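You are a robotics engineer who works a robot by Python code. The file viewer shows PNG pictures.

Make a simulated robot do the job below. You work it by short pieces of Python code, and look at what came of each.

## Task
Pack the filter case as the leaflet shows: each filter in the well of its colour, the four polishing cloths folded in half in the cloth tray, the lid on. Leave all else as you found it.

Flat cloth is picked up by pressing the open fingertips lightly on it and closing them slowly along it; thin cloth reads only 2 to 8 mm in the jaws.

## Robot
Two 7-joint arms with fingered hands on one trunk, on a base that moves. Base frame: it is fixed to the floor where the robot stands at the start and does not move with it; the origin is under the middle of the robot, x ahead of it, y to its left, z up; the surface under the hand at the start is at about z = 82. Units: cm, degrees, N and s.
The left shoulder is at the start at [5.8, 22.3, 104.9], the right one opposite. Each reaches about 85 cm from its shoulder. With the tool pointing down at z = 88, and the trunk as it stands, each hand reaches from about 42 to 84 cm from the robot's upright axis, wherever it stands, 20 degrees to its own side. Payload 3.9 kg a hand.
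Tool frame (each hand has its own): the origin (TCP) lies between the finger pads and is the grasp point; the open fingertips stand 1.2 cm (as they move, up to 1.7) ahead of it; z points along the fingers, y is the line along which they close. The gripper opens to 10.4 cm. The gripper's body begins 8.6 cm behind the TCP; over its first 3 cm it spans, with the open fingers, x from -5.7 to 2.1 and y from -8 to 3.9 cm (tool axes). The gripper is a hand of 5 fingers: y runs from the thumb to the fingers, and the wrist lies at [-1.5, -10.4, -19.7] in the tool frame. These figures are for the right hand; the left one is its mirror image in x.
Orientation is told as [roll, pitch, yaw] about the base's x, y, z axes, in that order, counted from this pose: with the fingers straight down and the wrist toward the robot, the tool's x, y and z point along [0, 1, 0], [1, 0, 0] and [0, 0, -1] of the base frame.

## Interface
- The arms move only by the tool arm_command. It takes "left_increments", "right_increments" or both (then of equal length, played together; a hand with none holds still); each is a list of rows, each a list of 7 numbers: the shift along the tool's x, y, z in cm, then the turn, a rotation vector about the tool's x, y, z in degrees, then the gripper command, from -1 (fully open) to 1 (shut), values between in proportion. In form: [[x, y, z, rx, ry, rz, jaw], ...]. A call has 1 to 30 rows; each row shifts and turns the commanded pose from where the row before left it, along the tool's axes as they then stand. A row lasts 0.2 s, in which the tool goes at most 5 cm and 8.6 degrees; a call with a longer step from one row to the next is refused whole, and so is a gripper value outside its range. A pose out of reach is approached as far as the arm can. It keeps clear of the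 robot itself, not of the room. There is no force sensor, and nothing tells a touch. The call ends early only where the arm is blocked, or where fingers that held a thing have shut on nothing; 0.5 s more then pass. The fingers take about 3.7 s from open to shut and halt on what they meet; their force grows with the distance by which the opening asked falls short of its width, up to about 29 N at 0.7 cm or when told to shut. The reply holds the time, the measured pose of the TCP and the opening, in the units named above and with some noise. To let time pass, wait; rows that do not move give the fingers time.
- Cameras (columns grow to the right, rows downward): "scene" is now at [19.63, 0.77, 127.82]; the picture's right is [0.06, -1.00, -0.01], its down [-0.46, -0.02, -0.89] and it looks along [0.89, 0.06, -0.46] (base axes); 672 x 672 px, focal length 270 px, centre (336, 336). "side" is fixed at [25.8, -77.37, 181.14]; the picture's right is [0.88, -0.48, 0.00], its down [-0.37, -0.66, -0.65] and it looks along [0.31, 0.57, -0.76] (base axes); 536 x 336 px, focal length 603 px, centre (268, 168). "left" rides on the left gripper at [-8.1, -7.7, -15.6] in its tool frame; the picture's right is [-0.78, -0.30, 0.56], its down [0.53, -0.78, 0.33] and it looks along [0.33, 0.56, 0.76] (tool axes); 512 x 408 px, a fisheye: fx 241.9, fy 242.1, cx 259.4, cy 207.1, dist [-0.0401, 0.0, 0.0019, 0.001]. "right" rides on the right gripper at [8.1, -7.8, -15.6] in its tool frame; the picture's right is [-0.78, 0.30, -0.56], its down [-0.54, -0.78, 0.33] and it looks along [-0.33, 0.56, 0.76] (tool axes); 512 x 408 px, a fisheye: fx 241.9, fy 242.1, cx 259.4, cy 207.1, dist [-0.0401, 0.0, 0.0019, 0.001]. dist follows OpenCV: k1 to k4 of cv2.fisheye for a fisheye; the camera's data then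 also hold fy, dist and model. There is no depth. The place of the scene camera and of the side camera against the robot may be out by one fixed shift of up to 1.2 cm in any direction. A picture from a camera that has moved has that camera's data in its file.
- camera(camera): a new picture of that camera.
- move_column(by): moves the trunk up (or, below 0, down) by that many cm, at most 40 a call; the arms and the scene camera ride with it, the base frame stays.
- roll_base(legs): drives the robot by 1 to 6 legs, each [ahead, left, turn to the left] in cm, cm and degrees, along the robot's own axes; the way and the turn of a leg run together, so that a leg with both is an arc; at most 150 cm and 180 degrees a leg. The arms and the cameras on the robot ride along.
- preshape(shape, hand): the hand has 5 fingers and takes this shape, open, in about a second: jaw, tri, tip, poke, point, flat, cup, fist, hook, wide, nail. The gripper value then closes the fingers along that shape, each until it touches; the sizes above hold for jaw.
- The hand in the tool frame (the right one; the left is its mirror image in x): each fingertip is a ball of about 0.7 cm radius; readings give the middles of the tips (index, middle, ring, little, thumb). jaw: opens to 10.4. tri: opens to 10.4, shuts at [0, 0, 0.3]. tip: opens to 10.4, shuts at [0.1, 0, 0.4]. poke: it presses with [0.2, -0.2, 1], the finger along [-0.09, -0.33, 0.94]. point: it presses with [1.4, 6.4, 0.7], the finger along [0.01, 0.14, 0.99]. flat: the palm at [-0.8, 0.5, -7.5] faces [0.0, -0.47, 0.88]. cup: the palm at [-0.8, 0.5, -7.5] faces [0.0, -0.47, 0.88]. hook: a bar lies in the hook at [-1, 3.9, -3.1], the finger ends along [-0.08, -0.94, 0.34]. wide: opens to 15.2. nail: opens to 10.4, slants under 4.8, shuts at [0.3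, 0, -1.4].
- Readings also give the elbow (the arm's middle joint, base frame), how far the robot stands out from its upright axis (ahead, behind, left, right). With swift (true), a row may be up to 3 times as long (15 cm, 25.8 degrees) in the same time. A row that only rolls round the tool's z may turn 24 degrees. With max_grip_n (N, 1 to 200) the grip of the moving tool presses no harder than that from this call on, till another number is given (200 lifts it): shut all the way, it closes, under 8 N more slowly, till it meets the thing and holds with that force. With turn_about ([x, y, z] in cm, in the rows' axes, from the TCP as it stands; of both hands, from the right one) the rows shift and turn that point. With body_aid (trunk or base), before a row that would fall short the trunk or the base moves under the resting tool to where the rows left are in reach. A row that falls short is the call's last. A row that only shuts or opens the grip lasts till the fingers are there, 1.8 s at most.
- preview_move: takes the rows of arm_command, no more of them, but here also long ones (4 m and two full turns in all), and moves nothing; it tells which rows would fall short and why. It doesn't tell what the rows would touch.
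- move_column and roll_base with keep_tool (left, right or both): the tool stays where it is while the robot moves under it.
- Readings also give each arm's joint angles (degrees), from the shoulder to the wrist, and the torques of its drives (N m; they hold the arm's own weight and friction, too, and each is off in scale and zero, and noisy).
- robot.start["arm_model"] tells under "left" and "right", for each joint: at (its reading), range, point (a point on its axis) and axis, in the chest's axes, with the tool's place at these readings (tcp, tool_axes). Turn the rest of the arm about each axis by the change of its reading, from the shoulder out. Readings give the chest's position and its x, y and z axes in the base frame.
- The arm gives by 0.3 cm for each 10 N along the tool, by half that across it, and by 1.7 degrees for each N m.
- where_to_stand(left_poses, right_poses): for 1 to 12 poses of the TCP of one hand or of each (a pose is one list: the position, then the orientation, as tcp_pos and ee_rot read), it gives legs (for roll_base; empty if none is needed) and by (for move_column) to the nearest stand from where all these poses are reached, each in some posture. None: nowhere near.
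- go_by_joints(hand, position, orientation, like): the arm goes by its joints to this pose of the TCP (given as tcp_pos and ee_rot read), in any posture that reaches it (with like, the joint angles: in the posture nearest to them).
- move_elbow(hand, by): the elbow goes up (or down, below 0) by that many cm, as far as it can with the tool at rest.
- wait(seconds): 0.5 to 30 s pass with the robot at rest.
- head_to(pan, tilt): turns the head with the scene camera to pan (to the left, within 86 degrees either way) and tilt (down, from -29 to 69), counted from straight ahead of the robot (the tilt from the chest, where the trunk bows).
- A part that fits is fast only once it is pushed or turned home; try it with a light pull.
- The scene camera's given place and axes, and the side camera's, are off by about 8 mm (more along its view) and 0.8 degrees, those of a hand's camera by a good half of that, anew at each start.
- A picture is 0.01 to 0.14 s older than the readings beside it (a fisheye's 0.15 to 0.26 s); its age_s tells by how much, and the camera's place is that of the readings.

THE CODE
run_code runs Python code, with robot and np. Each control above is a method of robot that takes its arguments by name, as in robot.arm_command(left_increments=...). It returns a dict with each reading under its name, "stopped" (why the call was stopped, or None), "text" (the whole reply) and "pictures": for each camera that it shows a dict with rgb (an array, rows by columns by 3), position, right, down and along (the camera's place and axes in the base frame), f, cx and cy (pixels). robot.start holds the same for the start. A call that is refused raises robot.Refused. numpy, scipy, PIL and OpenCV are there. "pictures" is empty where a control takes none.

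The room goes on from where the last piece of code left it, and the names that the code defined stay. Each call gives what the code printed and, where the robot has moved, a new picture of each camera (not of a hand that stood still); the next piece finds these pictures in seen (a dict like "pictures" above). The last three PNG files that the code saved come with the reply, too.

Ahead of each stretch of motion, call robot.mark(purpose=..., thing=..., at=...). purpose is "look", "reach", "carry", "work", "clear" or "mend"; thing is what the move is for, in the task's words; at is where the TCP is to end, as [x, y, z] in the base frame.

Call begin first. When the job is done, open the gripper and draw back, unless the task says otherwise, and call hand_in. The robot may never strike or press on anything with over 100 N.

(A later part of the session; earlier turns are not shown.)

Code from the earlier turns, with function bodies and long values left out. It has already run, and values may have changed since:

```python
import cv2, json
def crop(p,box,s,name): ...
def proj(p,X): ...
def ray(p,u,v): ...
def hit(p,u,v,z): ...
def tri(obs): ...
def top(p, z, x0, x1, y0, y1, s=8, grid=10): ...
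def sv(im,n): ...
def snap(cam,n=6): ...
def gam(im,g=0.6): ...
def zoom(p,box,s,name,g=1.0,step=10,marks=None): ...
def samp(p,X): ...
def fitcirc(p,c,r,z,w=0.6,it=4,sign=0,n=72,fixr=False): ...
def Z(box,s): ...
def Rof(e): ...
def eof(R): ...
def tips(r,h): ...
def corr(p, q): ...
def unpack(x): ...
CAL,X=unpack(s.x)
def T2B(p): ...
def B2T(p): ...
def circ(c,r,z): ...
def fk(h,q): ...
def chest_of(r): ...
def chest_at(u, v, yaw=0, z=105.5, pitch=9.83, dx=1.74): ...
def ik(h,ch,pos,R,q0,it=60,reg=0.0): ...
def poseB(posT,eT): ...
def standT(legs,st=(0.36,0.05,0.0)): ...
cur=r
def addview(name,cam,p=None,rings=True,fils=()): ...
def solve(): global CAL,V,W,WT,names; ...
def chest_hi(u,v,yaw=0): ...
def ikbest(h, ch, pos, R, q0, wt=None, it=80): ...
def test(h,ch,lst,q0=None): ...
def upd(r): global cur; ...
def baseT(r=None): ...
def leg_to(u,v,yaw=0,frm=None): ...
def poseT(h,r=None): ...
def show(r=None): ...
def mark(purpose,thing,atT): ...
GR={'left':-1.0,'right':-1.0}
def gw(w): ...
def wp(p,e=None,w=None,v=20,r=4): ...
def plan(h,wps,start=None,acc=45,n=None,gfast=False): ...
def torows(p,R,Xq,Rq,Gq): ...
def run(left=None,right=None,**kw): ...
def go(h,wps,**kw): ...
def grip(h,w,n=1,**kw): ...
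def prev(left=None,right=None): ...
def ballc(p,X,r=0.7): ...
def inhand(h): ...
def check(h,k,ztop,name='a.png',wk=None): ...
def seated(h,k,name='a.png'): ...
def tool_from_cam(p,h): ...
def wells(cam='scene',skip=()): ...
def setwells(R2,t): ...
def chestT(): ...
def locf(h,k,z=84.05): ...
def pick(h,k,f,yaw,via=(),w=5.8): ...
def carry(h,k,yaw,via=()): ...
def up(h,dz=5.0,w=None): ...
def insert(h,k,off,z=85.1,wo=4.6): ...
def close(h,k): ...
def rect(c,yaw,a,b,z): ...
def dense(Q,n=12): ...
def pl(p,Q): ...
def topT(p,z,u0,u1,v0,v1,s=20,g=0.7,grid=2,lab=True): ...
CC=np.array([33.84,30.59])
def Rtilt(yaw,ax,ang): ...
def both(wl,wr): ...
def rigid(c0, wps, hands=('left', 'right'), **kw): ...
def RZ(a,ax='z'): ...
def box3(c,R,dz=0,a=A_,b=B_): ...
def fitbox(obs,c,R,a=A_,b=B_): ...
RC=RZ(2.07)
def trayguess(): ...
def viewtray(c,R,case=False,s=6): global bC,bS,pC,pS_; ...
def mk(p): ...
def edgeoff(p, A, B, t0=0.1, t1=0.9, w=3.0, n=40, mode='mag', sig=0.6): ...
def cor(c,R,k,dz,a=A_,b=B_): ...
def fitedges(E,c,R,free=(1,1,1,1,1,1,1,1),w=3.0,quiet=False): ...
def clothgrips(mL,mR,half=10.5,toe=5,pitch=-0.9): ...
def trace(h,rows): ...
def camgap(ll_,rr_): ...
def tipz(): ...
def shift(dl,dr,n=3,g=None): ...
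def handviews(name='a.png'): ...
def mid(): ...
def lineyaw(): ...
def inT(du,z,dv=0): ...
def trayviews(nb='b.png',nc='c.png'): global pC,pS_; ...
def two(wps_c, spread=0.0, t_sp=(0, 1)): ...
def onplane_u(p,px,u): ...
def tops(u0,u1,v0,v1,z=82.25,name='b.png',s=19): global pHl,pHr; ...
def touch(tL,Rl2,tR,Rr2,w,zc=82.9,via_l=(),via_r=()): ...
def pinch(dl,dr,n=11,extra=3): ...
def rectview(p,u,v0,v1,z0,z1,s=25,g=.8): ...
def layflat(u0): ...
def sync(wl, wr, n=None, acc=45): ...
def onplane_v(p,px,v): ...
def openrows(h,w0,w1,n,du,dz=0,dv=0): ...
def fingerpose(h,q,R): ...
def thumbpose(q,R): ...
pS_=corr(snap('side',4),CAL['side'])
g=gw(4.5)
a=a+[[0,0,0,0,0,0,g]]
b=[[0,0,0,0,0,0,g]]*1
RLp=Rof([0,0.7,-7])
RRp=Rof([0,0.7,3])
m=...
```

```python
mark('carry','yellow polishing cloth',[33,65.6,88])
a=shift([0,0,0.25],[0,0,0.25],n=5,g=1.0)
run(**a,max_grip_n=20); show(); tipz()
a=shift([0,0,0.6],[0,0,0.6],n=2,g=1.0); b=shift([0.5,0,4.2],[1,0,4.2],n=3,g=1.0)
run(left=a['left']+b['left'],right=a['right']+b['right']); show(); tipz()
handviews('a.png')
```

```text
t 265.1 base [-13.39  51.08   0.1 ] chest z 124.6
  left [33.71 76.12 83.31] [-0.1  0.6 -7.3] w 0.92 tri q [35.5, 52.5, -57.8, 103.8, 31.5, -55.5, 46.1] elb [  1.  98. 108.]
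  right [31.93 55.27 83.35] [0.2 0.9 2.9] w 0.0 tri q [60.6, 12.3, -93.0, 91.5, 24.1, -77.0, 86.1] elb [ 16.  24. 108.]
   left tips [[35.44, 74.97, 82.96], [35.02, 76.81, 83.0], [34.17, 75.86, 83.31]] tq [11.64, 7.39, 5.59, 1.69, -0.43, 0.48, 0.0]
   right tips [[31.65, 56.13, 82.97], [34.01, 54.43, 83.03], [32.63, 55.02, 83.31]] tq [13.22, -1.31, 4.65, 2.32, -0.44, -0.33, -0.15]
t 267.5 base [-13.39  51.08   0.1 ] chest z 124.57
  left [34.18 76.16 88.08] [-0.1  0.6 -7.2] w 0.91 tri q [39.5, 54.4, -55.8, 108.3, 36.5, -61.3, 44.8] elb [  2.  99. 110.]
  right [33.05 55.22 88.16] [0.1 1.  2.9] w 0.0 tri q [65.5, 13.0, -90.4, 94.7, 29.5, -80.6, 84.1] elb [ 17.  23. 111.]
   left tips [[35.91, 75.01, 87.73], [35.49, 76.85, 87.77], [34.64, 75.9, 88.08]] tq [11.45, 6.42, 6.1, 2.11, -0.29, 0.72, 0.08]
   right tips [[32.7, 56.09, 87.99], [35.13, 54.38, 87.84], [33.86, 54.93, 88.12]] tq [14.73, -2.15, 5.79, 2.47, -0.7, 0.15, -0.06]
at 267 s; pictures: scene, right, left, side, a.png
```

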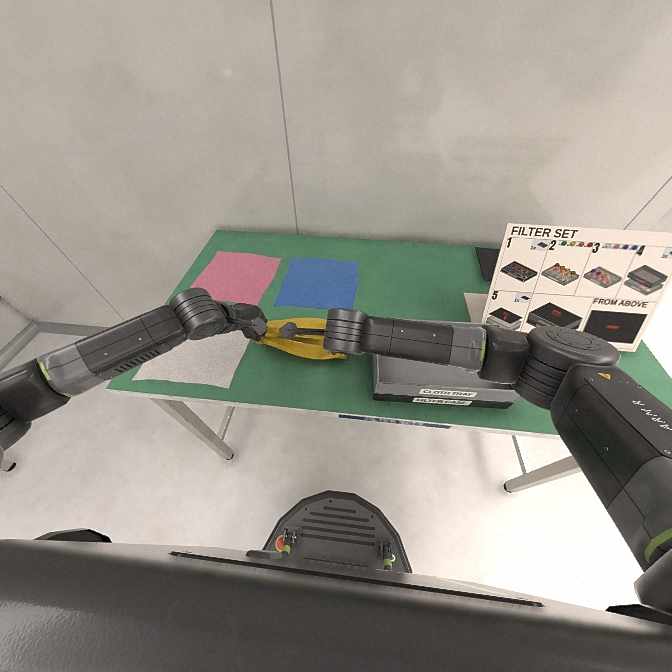

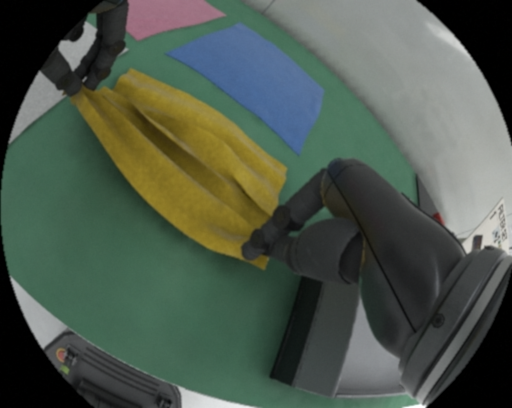

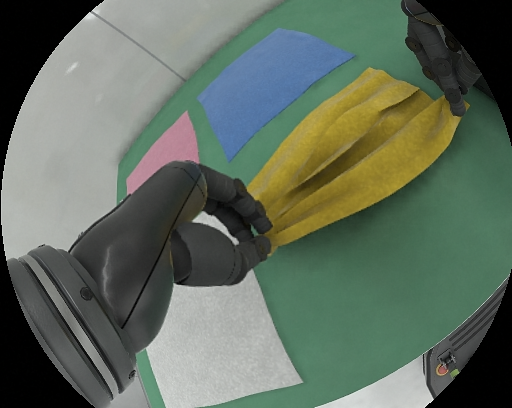

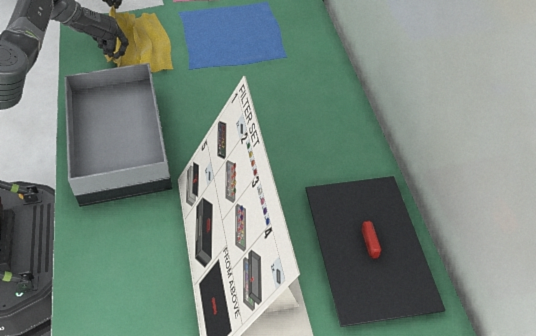

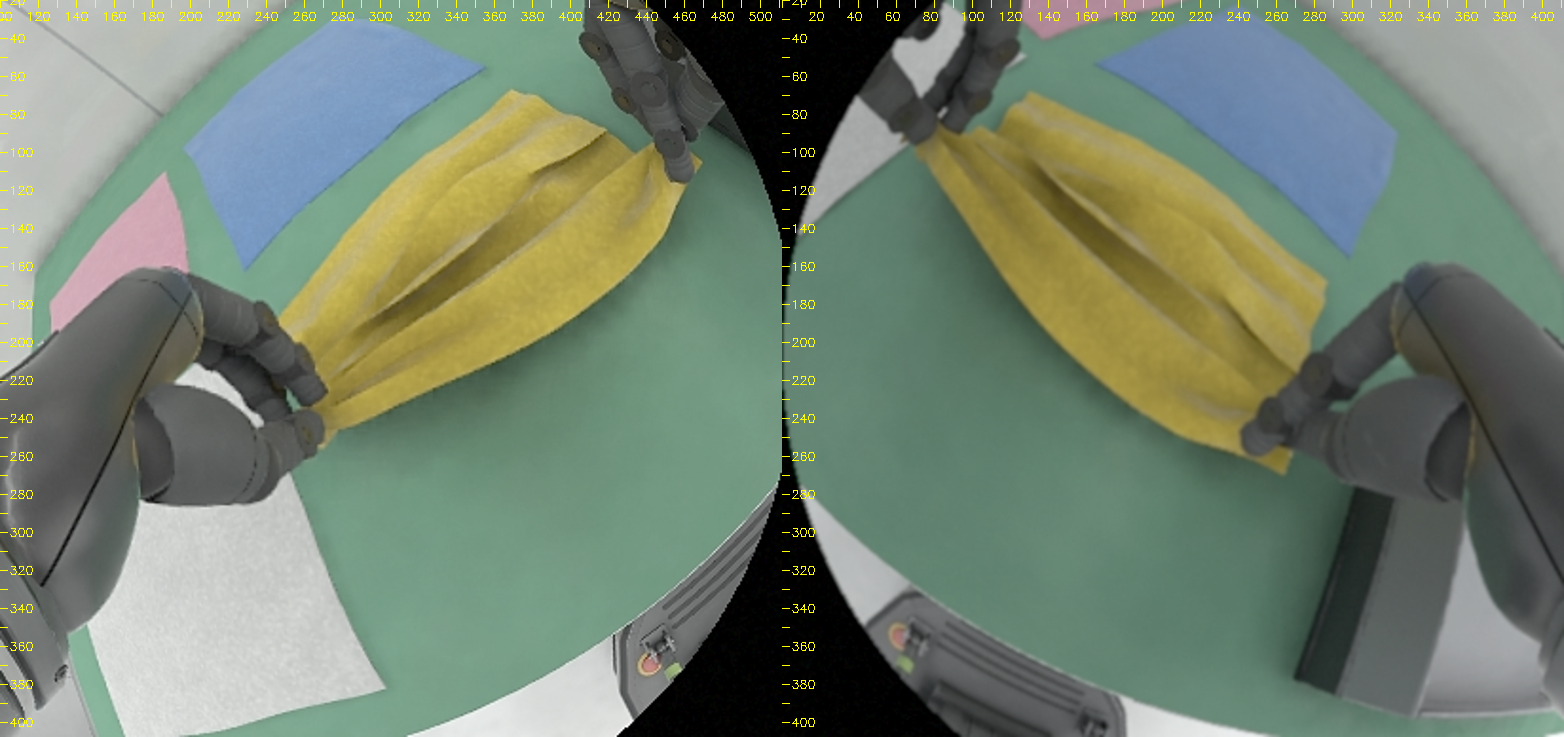

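```python
mark('carry','yellow polishing cloth',[31,30.6,116])
RLc=Rof([0,0.7,2-5]); RRc=Rof([0,0.7,2+5])
m=sync([wp([36,76.0,100],v=16,r=5),wp([33,73,115.5],v=18,r=5),wp([30.8,60.2,116],RLc,v=18)],[wp([35.5,54.9,100],v=16,r=5),wp([33,51.9,115.5],v=18,r=5),wp([31.5,39.1,116],RRc,v=18)])
t=robot.preview_move(left_increments=m['left'],right_increments=m['right'])['text']; print(len(m['left']),camgap(m['left'],m['right']).min(),t[:200])
if t.startswith('every row'):
    run(**m); show()
    upd(robot.roll_base(legs=[leg_to(-13.4,32,0)])); show()
    handviews('a.png')
    pS_=corr(snap('side',4),CAL['side']); pC=corr(snap('scene',4),CAL['scene'])
    zoom(pS_,(30,0,190,200),5,'c.png',0.8)
    uv=proj(pC,T2B([31,30.6,102])).astype(int); zoom(pC,(uv[0]-120,uv[1]-100,uv[0]+120,uv[1]+110),4.5,'b.png',0.8)
```

```text
14 5.7 every row is in reach
left fingertips at the last pose, as now bent (base frame): [[48.7, 46.7, 115.6], [48.7, 48.6, 115.7], [47.8, 50.7, 122.5], [48.1, 51.9, 123.1], [47.6, 47.9, 116.0]]
right finger
t 271.2 base [-13.39  51.08   0.1 ] chest z 124.57
  left [ 30.81  59.95 116.  ] [-0.1  0.9 -3.1] w 0.91 tri q [90.2, 33.8, -67.5, 116.8, 64.0, -101.2, 71.6] elb [ 16.  90. 125.]
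  right [ 31.42  38.96 115.93] [0.1 0.5 6.8] w 0.0 tri q [86.6, 39.5, -63.2, 117.9, 64.2, -98.4, 62.9] elb [ 14.   9. 124.]
t 273.7 base [-13.64  31.88  -0.2 ] chest z 124.57
  left [ 30.8   40.53 115.96] [ 0.3  0.6 -3.3] w 0.91 tri q [90.2, 33.6, -67.7, 117.0, 63.5, -101.4, 71.8] elb [ 16.  71. 125.]
  right [ 31.35  19.63 115.95] [0.2 0.5 6.7] w 0.0 tri q [86.6, 39.5, -63.2, 117.9, 64.3, -98.5, 63.0] elb [ 14. -10. 124.]
at 274 s; pictures: scene, right, left, side, a.png, c.png, b.png
```

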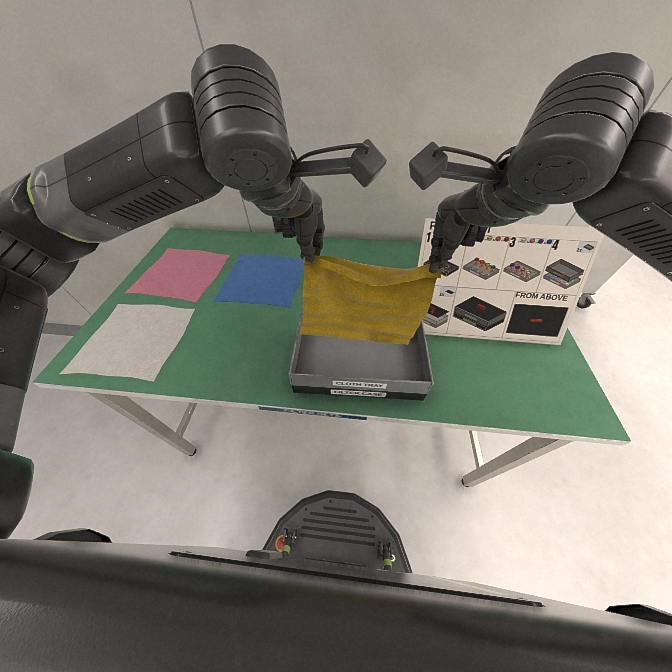

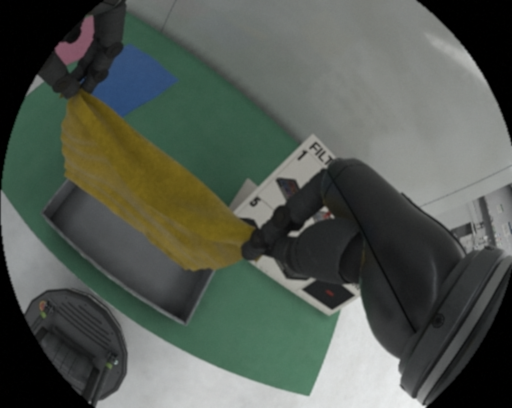

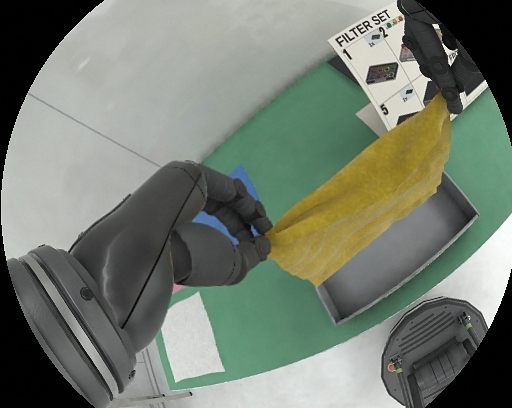

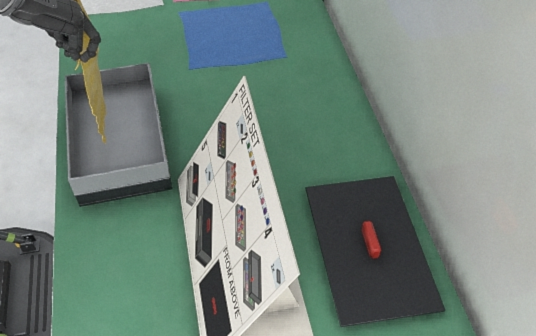

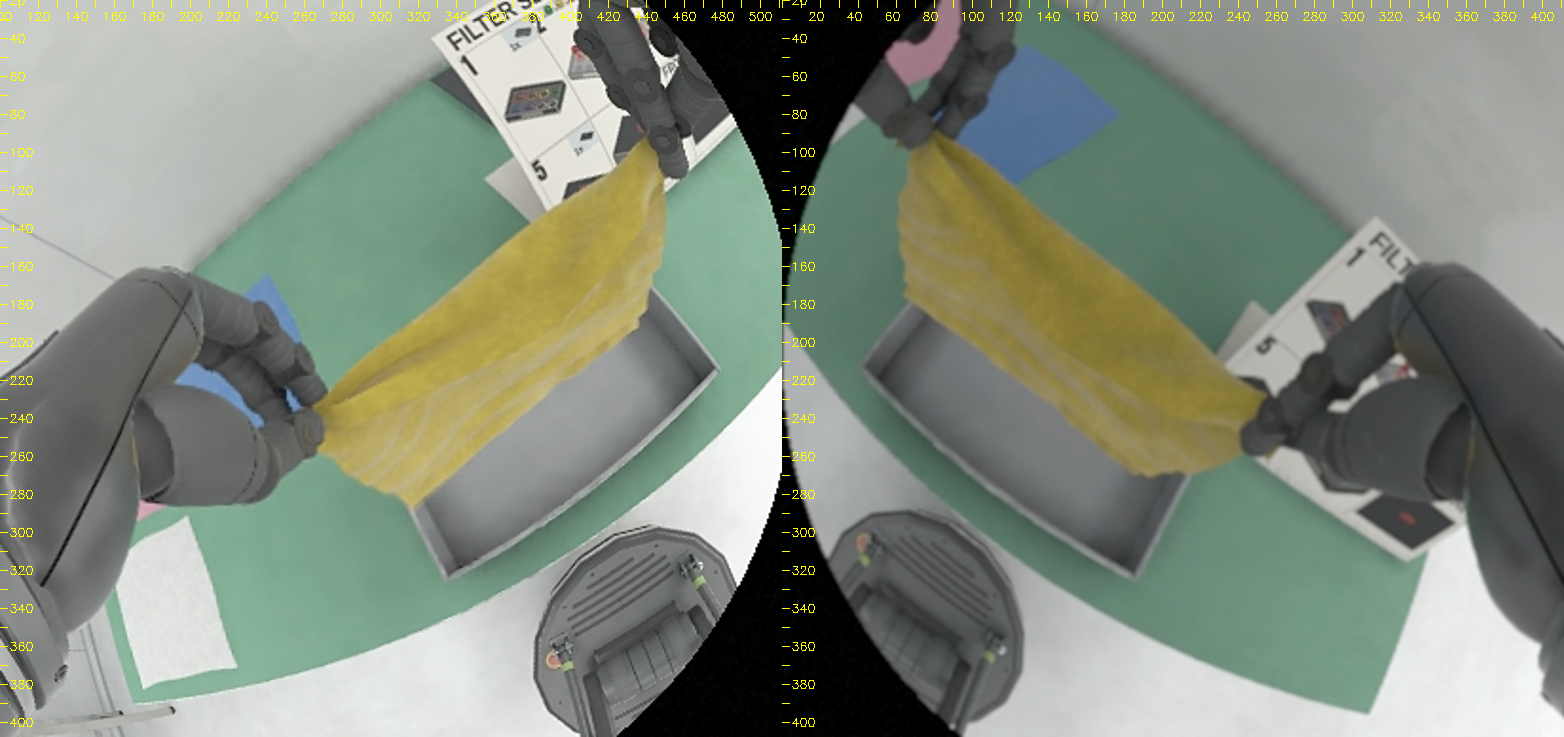

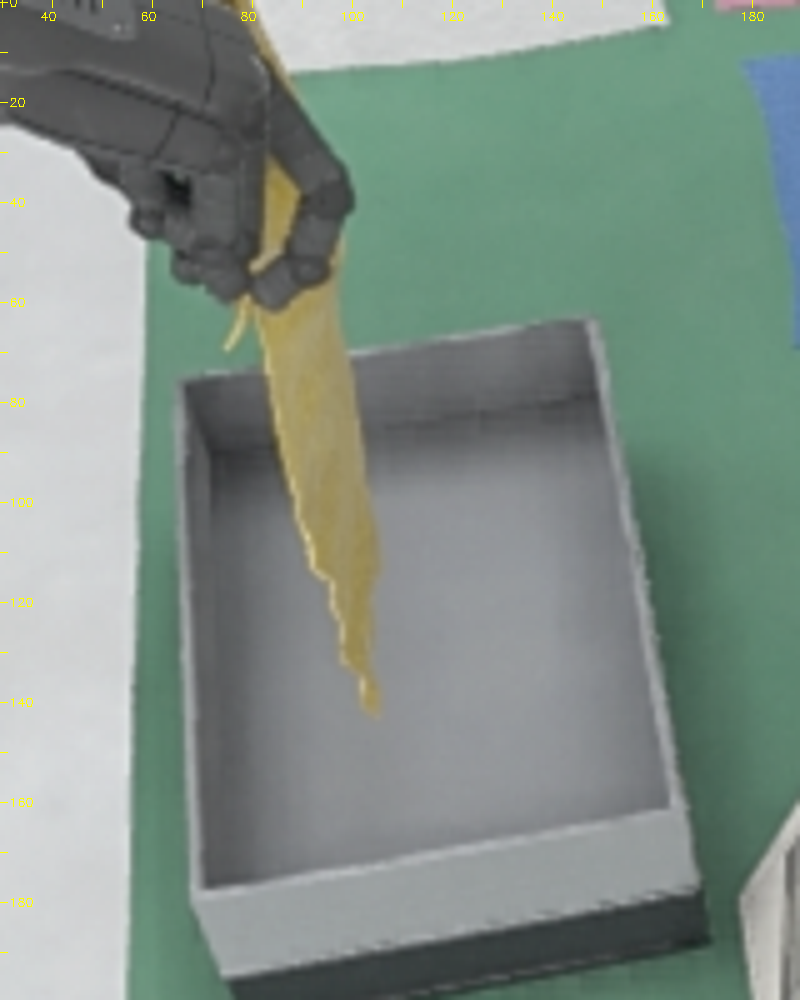

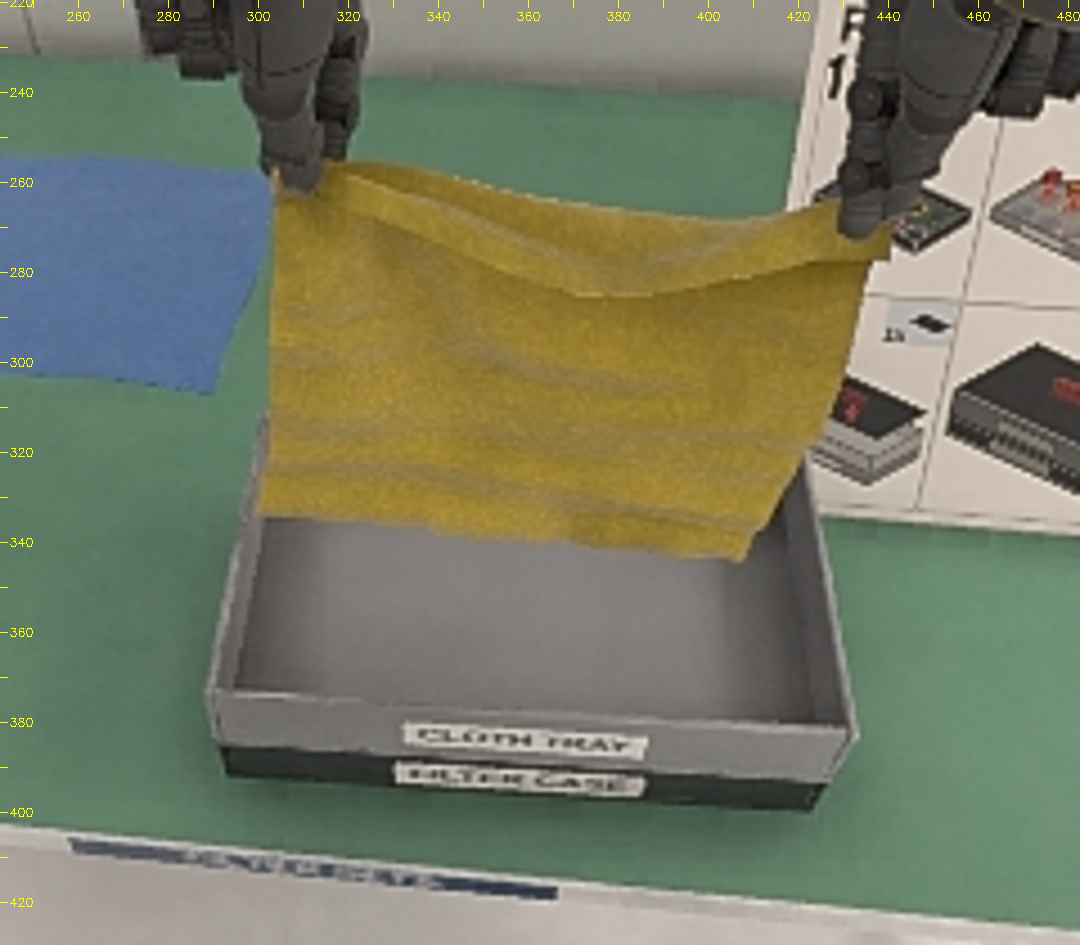

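```python
pHl=corr(snap('left',4),CAL['left']); pHr=corr(snap('right',4),CAL['right'])
def T3(o):
    X,res=tri(o); X=B2T(X); d=RC.T@(X-np.r_[CC,0]); print(X.round(2),'tray',d.round(2),[r.tolist() for r in res]); return X
BL_=T3([(pC,300.5,334),(pHl,316,287),(pHr,65,177)])
BR_=T3([(pC,408,344),(pS_,105.5,143),(pHl,436,192),(pHr,183,268)])
HR_=T3([(pC,440,277),(pS_,75,69.5)])
HM_=T3([(pC,378,285.5),(pHl,385,197),(pHr,160,200)])
print(np.linalg.norm(BL_-BR_))
for h in ['left','right']: print(h,(RC.T@(B2T(tips(cur,h))[[0,1,4]]-np.r_[CC,0]).T).T.round(2).tolist(),(RC.T@(poseT(h)[0]-np.r_[CC,0])).round(2))
zoom(pHl,(240,80,480,300),4.5,'a.png',0.7); zoom(pHr,(40,70,290,290),4.5,'b.png',0.7)
```

```text
[30.4  43.83 96.71] tray [-2.96 13.35 96.71] [[-0.0, 0.3], [0.9, -0.4], [-0.4, -1.1]]
[32.49 20.08 93.54] tray [ -1.73 -10.46  93.54] [[-0.4, 0.4], [-1.2, 0.1], [-1.5, 0.0], [1.8, 0.4]]
[ 31.64  18.99 113.46] tray [ -2.61 -11.51 113.46] [[0.2, 0.4], [0.2, -0.4]]
[ 31.59  29.14 110.46] tray [ -2.3   -1.37 110.46] [[-1.7, 1.6], [3.7, -11.7], [-8.1, -1.2]]
24.053797789145598
left [[-0.9, 8.96, 115.61], [-1.39, 10.78, 115.65], [-2.21, 9.8, 115.95]] [ -2.68  10.04 115.96]
right [[-3.26, -10.01, 115.78], [-0.78, -11.65, 115.65], [-2.06, -11.13, 115.91]] [ -2.89 -10.87 115.95]
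at 274 s; pictures: a.png, b.png
```

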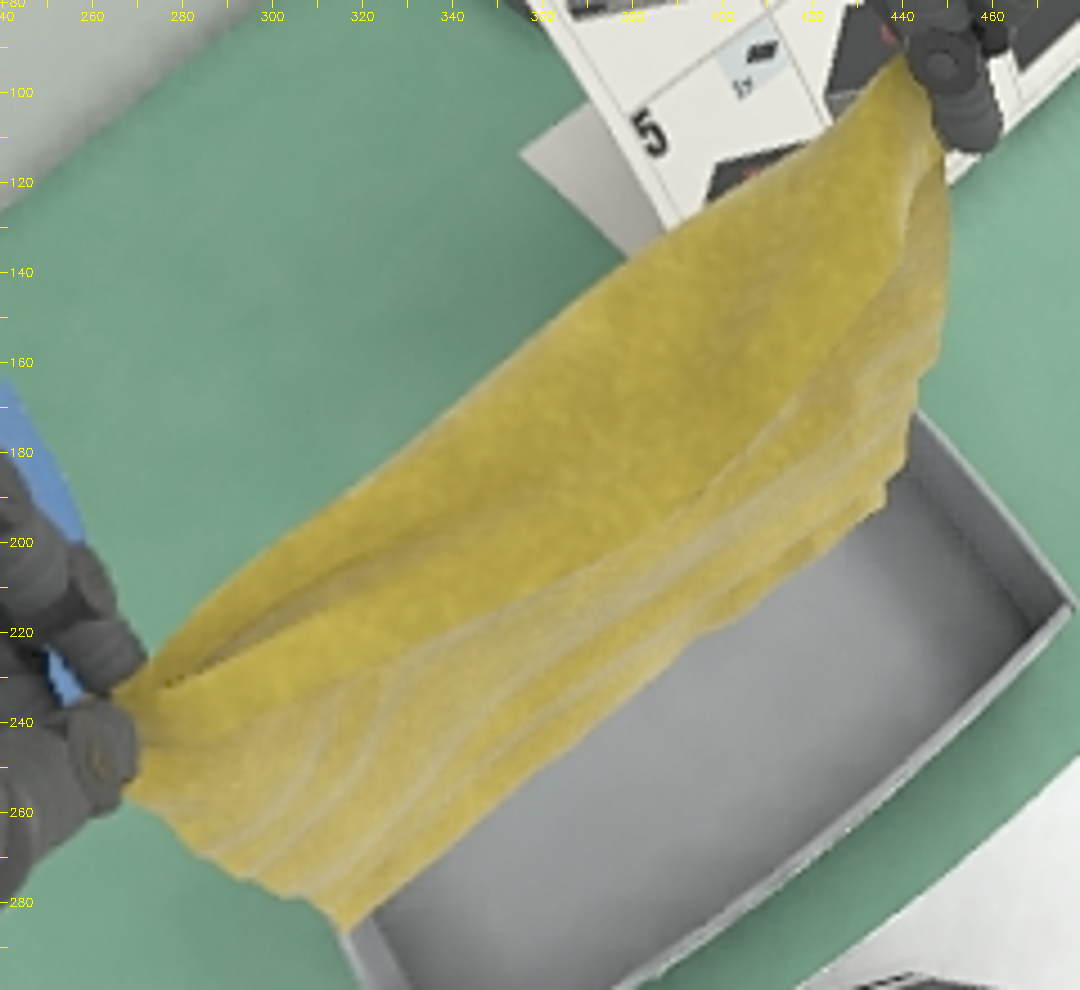

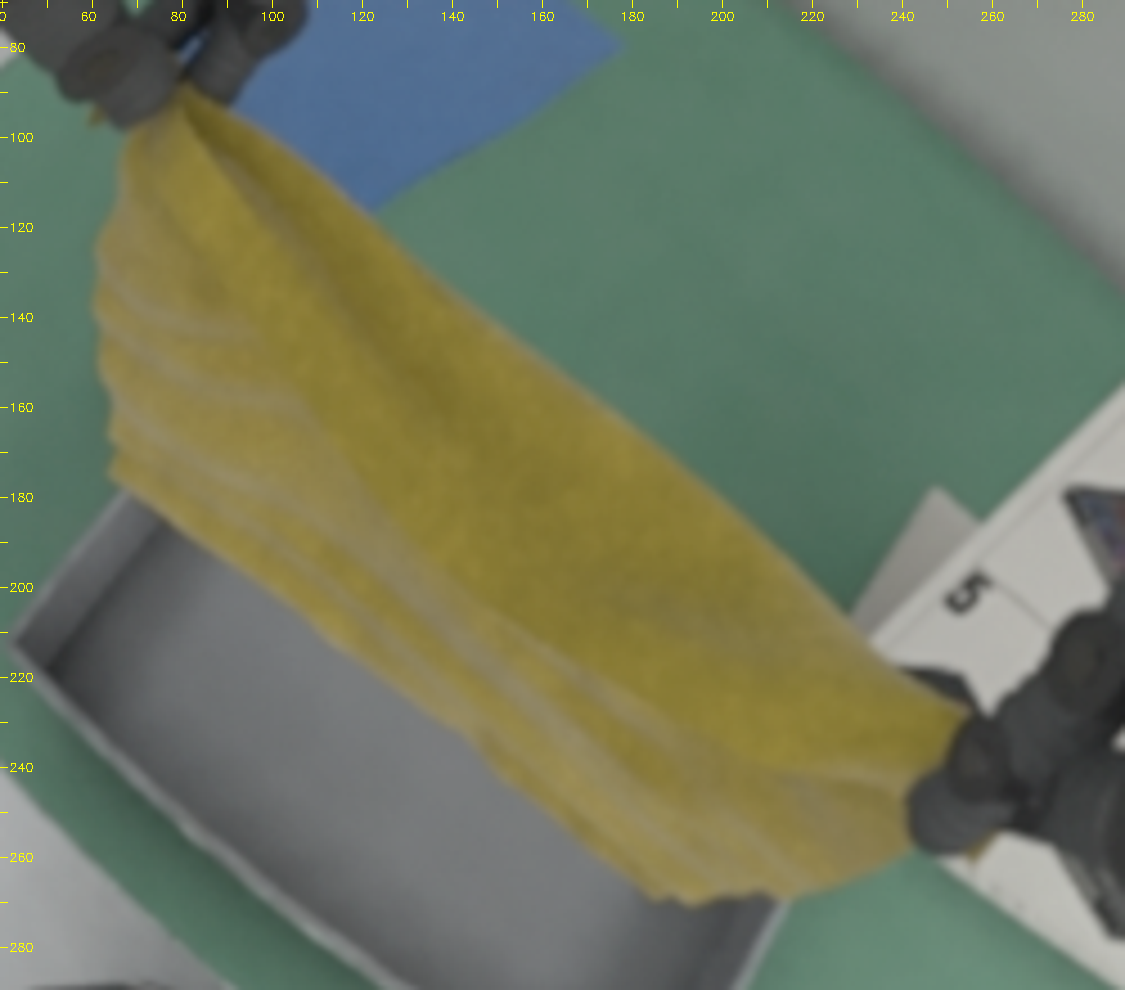

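```python
mark('work','yellow polishing cloth',inT(6.3,95))
OFFP={'left':np.array([0.9,0.25]),'right':np.array([1.5,-0.5])}   # pinch minus TCP, tray axes
def lay(pts,dz,dvs,Rs,vs,rs):
    W={}
    for h in ('left','right'):
        W[h]=[wp(inT(du[h]-OFFP[h][0] if isinstance(du,dict) else du-OFFP[h][0],(z[h] if isinstance(z,dict) else z+dz[h]),dvs[h]-OFFP[h][1]),Rs[h],v=v,r=r) for (du,z),v,r in zip(pts,vs,rs)]
    return sync(W['left'],W['right'])
DZ={'left':-2.9,'right':0}; DV={'left':11.2,'right':-11.3}; RS={'left':RLc,'right':RRc}
m=lay([(-6.2,110.8),(-5.6,108.5),(-3.0,106.9),(7.4,96.5)],DZ,DV,RS,[10,7,9,11],[1.5,1,1.5,0])
t=robot.preview_move(left_increments=m['left'],right_increments=m['right'])['text']; print(len(m['left']),camgap(m['left'],m['right']).min(),t[:200])
def traytop(z,name='b.png',s=22):
    global pHl,pHr
    pHl=corr(snap('left',3),CAL['left']); pHr=corr(snap('right',3),CAL['right'])
    def one(p):
        us=13-(np.arange(26*s)+.5)/s; vs=17-(np.arange(34*s)+.5)/s; UU,VV=np.meshgrid(us,vs,indexing='ij')
        Q=np.r_[CC,0]+np.stack([UU,VV,np.full_like(UU,z)],-1)@RC.T; uv=proj(p,T2B(Q)).astype(np.float32)
        im=gam(cv2.remap(p['rgb'],uv[...,0],uv[...,1],cv2.INTER_CUBIC),.8)
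        for x in range(-12,13,2):
            r=int((13-x)*s); im[r:r+1,::8]=(0,255,255); cv2.putText(im,'%g'%x,(2,r-2),0,.4,(0,255,255),1)
        for y in range(-16,17,2):
            c=int((17-y)*s); im[::8,c:c+1]=(0,255,255); cv2.putText(im,'%g'%y,(c+2,12),0,.4,(0,255,255),1)
        return im
    sv(np.hstack([one(pHl),one(pHr)]),name)
if t.startswith('every row'):
    run(**m); show(); handviews('a.png'); traytop(86.3)
    pS_=corr(snap('side',4),CAL['side']); zoom(pS_,(50,20,200,200),5.5,'c.png',0.8)
```

```text
16 5.7 every row is in reach
left fingertips at the last pose, as now bent (base frame): [[52.1, 26.8, 93.3], [52.1, 28.7, 93.3], [51.2, 30.7, 100.1], [51.5, 31.9, 100.7], [51.0, 27.9, 93.6]]
right fingertip
t 277.9 base [-13.64  31.89  -0.2 ] chest z 124.53
  left [39.89 41.88 93.57] [-0.2  0.8 -2.8] w 0.91 tri q [69.6, 32.9, -82.0, 98.0, 39.5, -72.5, 67.0] elb [ 15.  70. 115.]
  right [40.1  20.17 96.47] [0.1 0.6 7.2] w 0.0 tri q [68.2, 35.9, -75.0, 99.9, 42.8, -73.2, 57.0] elb [ 14.  -8. 115.]
at 278 s; pictures: scene, right, left, side, a.png, b.png, c.png
```

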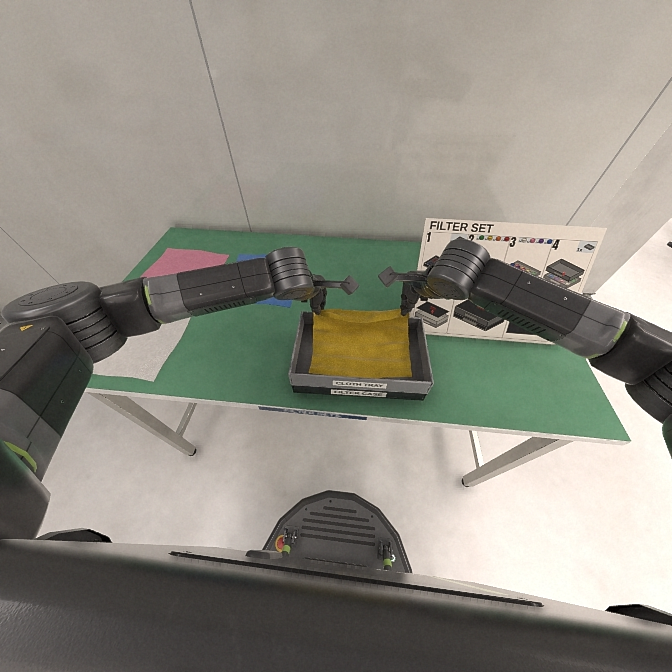

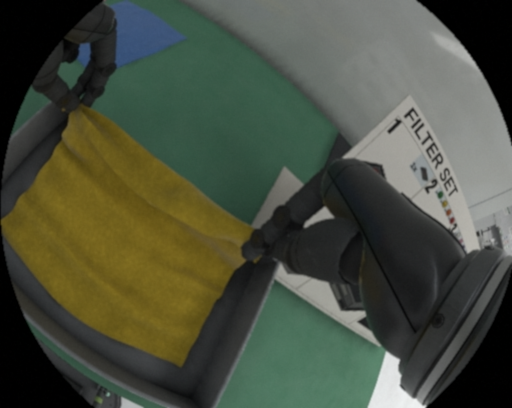

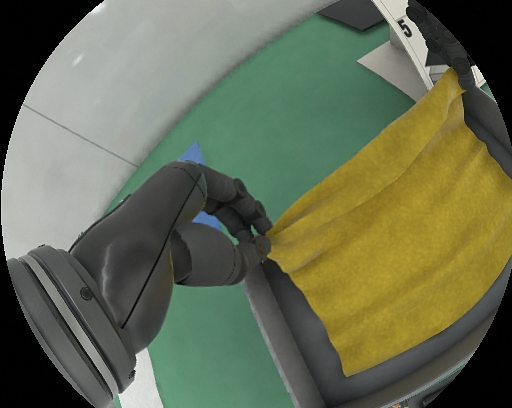

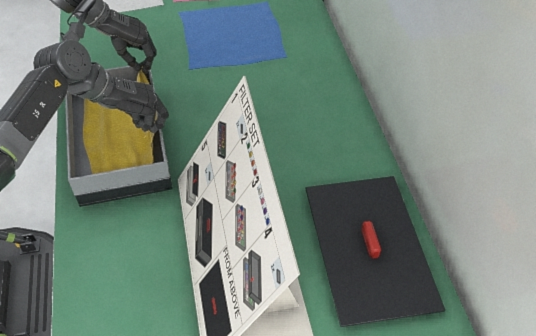

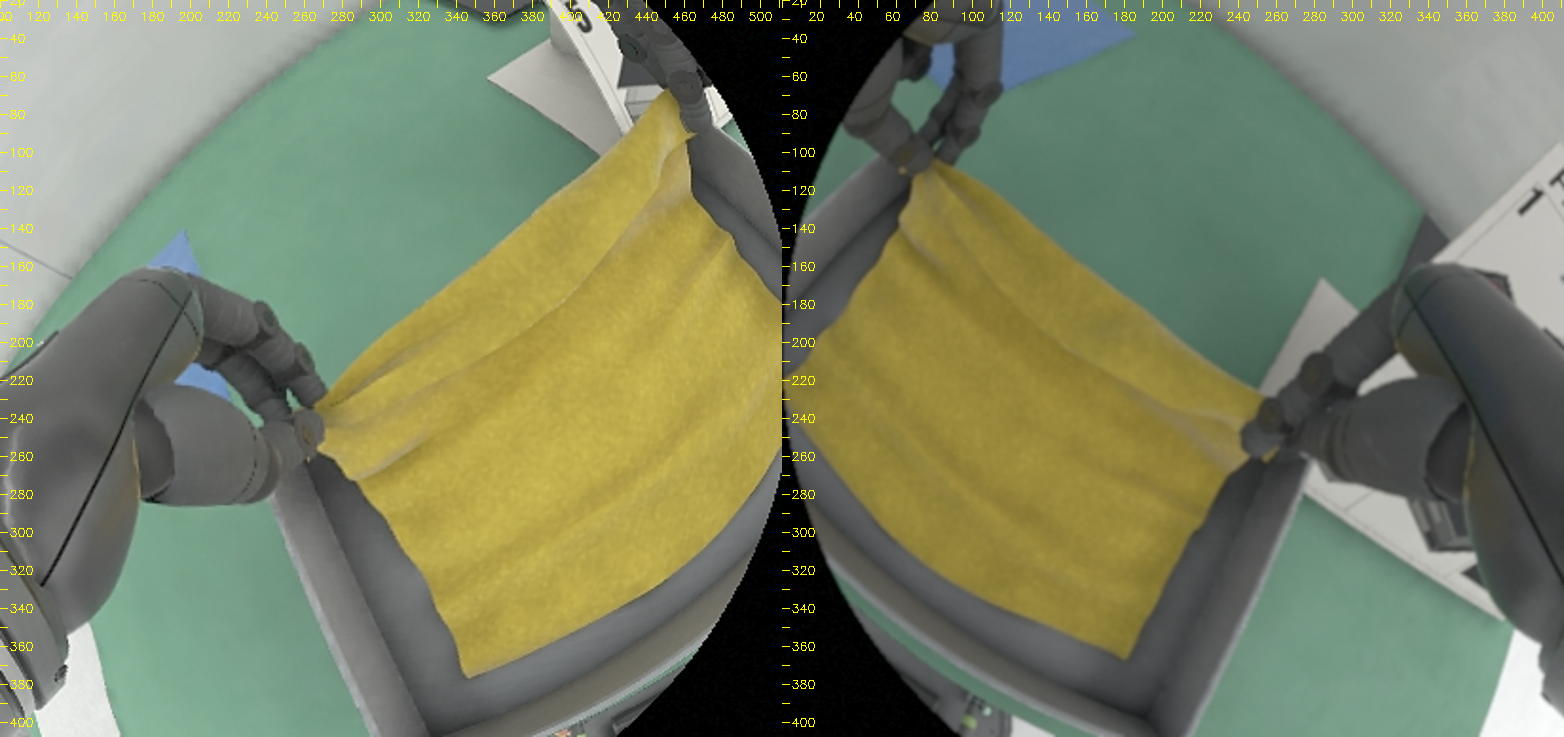

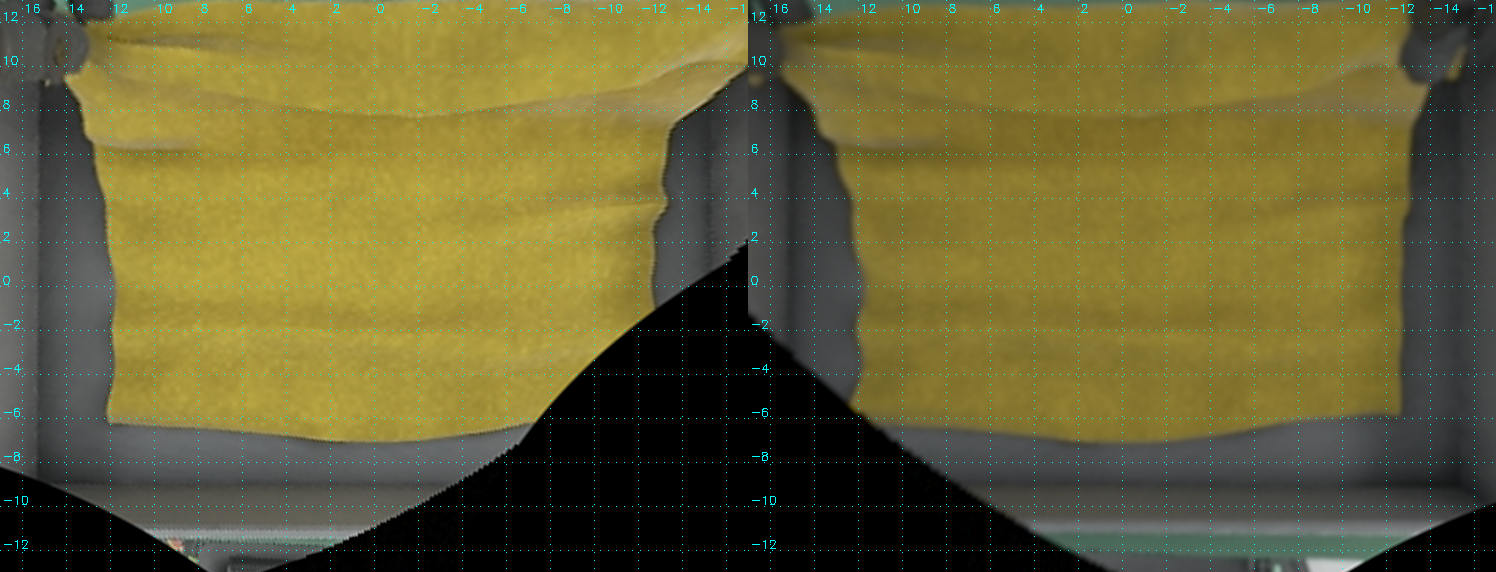

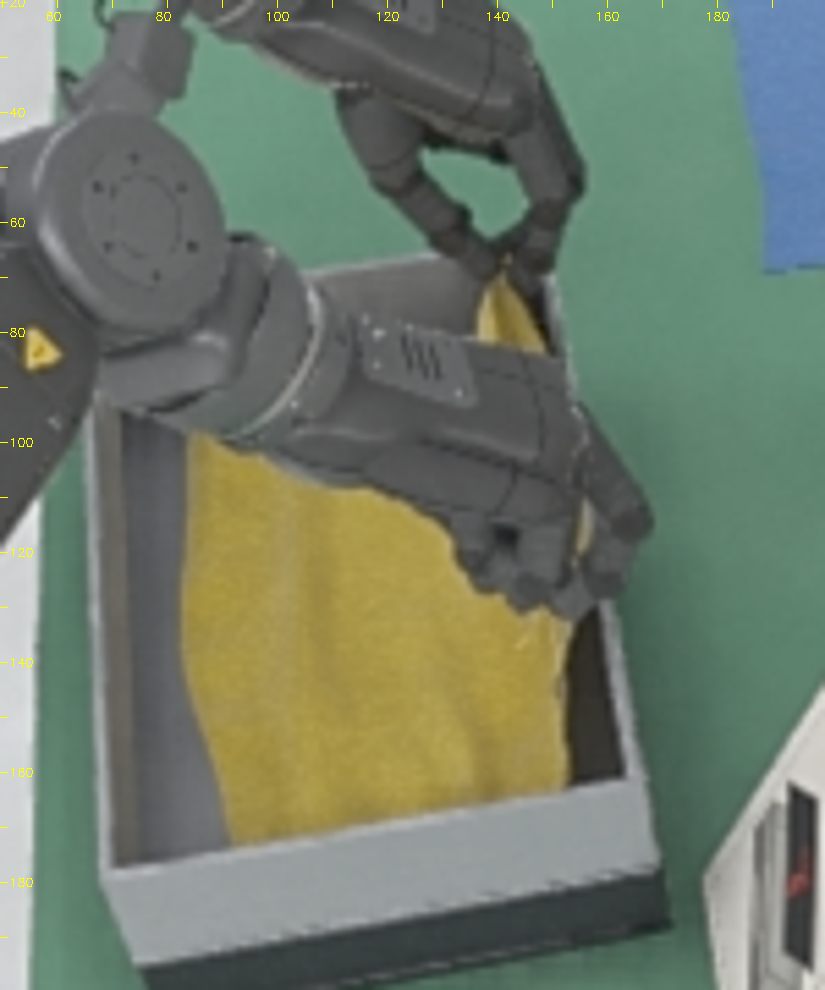

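```python
mark('work','yellow polishing cloth',inT(-3.8,90.3))
m=lay([({'left':3.6,'right':2.5},{'left':91.7,'right':93.2}),({'left':-1.7,'right':-3.8},{'left':90.3,'right':90.3})],DZ,DV,RS,[9,9],[3,0])
t=robot.preview_move(left_increments=m['left'],right_increments=m['right'])['text']; print(len(m['left']),camgap(m['left'],m['right']).min(),t[:200])
if t.startswith('every row'):
    run(**m); show(); handviews('a.png'); traytop(86.3)
    pS_=corr(snap('side',4),CAL['side']); zoom(pS_,(50,20,200,200),5.5,'c.png',0.8)
```

```text
9 6.8 every row is in reach
left fingertips at the last pose, as now bent (base frame): [[43.3, 29.1, 90.0], [43.4, 30.9, 90.0], [42.4, 33.0, 96.8], [42.7, 34.2, 97.4], [42.3, 30.2, 90.3]]
right fingertips 
t 280.6 base [-13.64  31.89  -0.2 ] chest z 124.59
  left [30.96 41.52 90.27] [ 0.3  0.9 -3.3] w 0.91 tri q [63.2, 37.4, -85.9, 114.5, 29.9, -78.8, 78.0] elb [ 12.  73. 112.]
  right [28.97 19.59 90.33] [0. 1. 7.] w 0.0 tri q [57.4, 43.9, -80.2, 119.8, 29.2, -76.4, 71.0] elb [  9. -12. 111.]
at 281 s; pictures: scene, right, left, side, a.png, b.png, c.png
```

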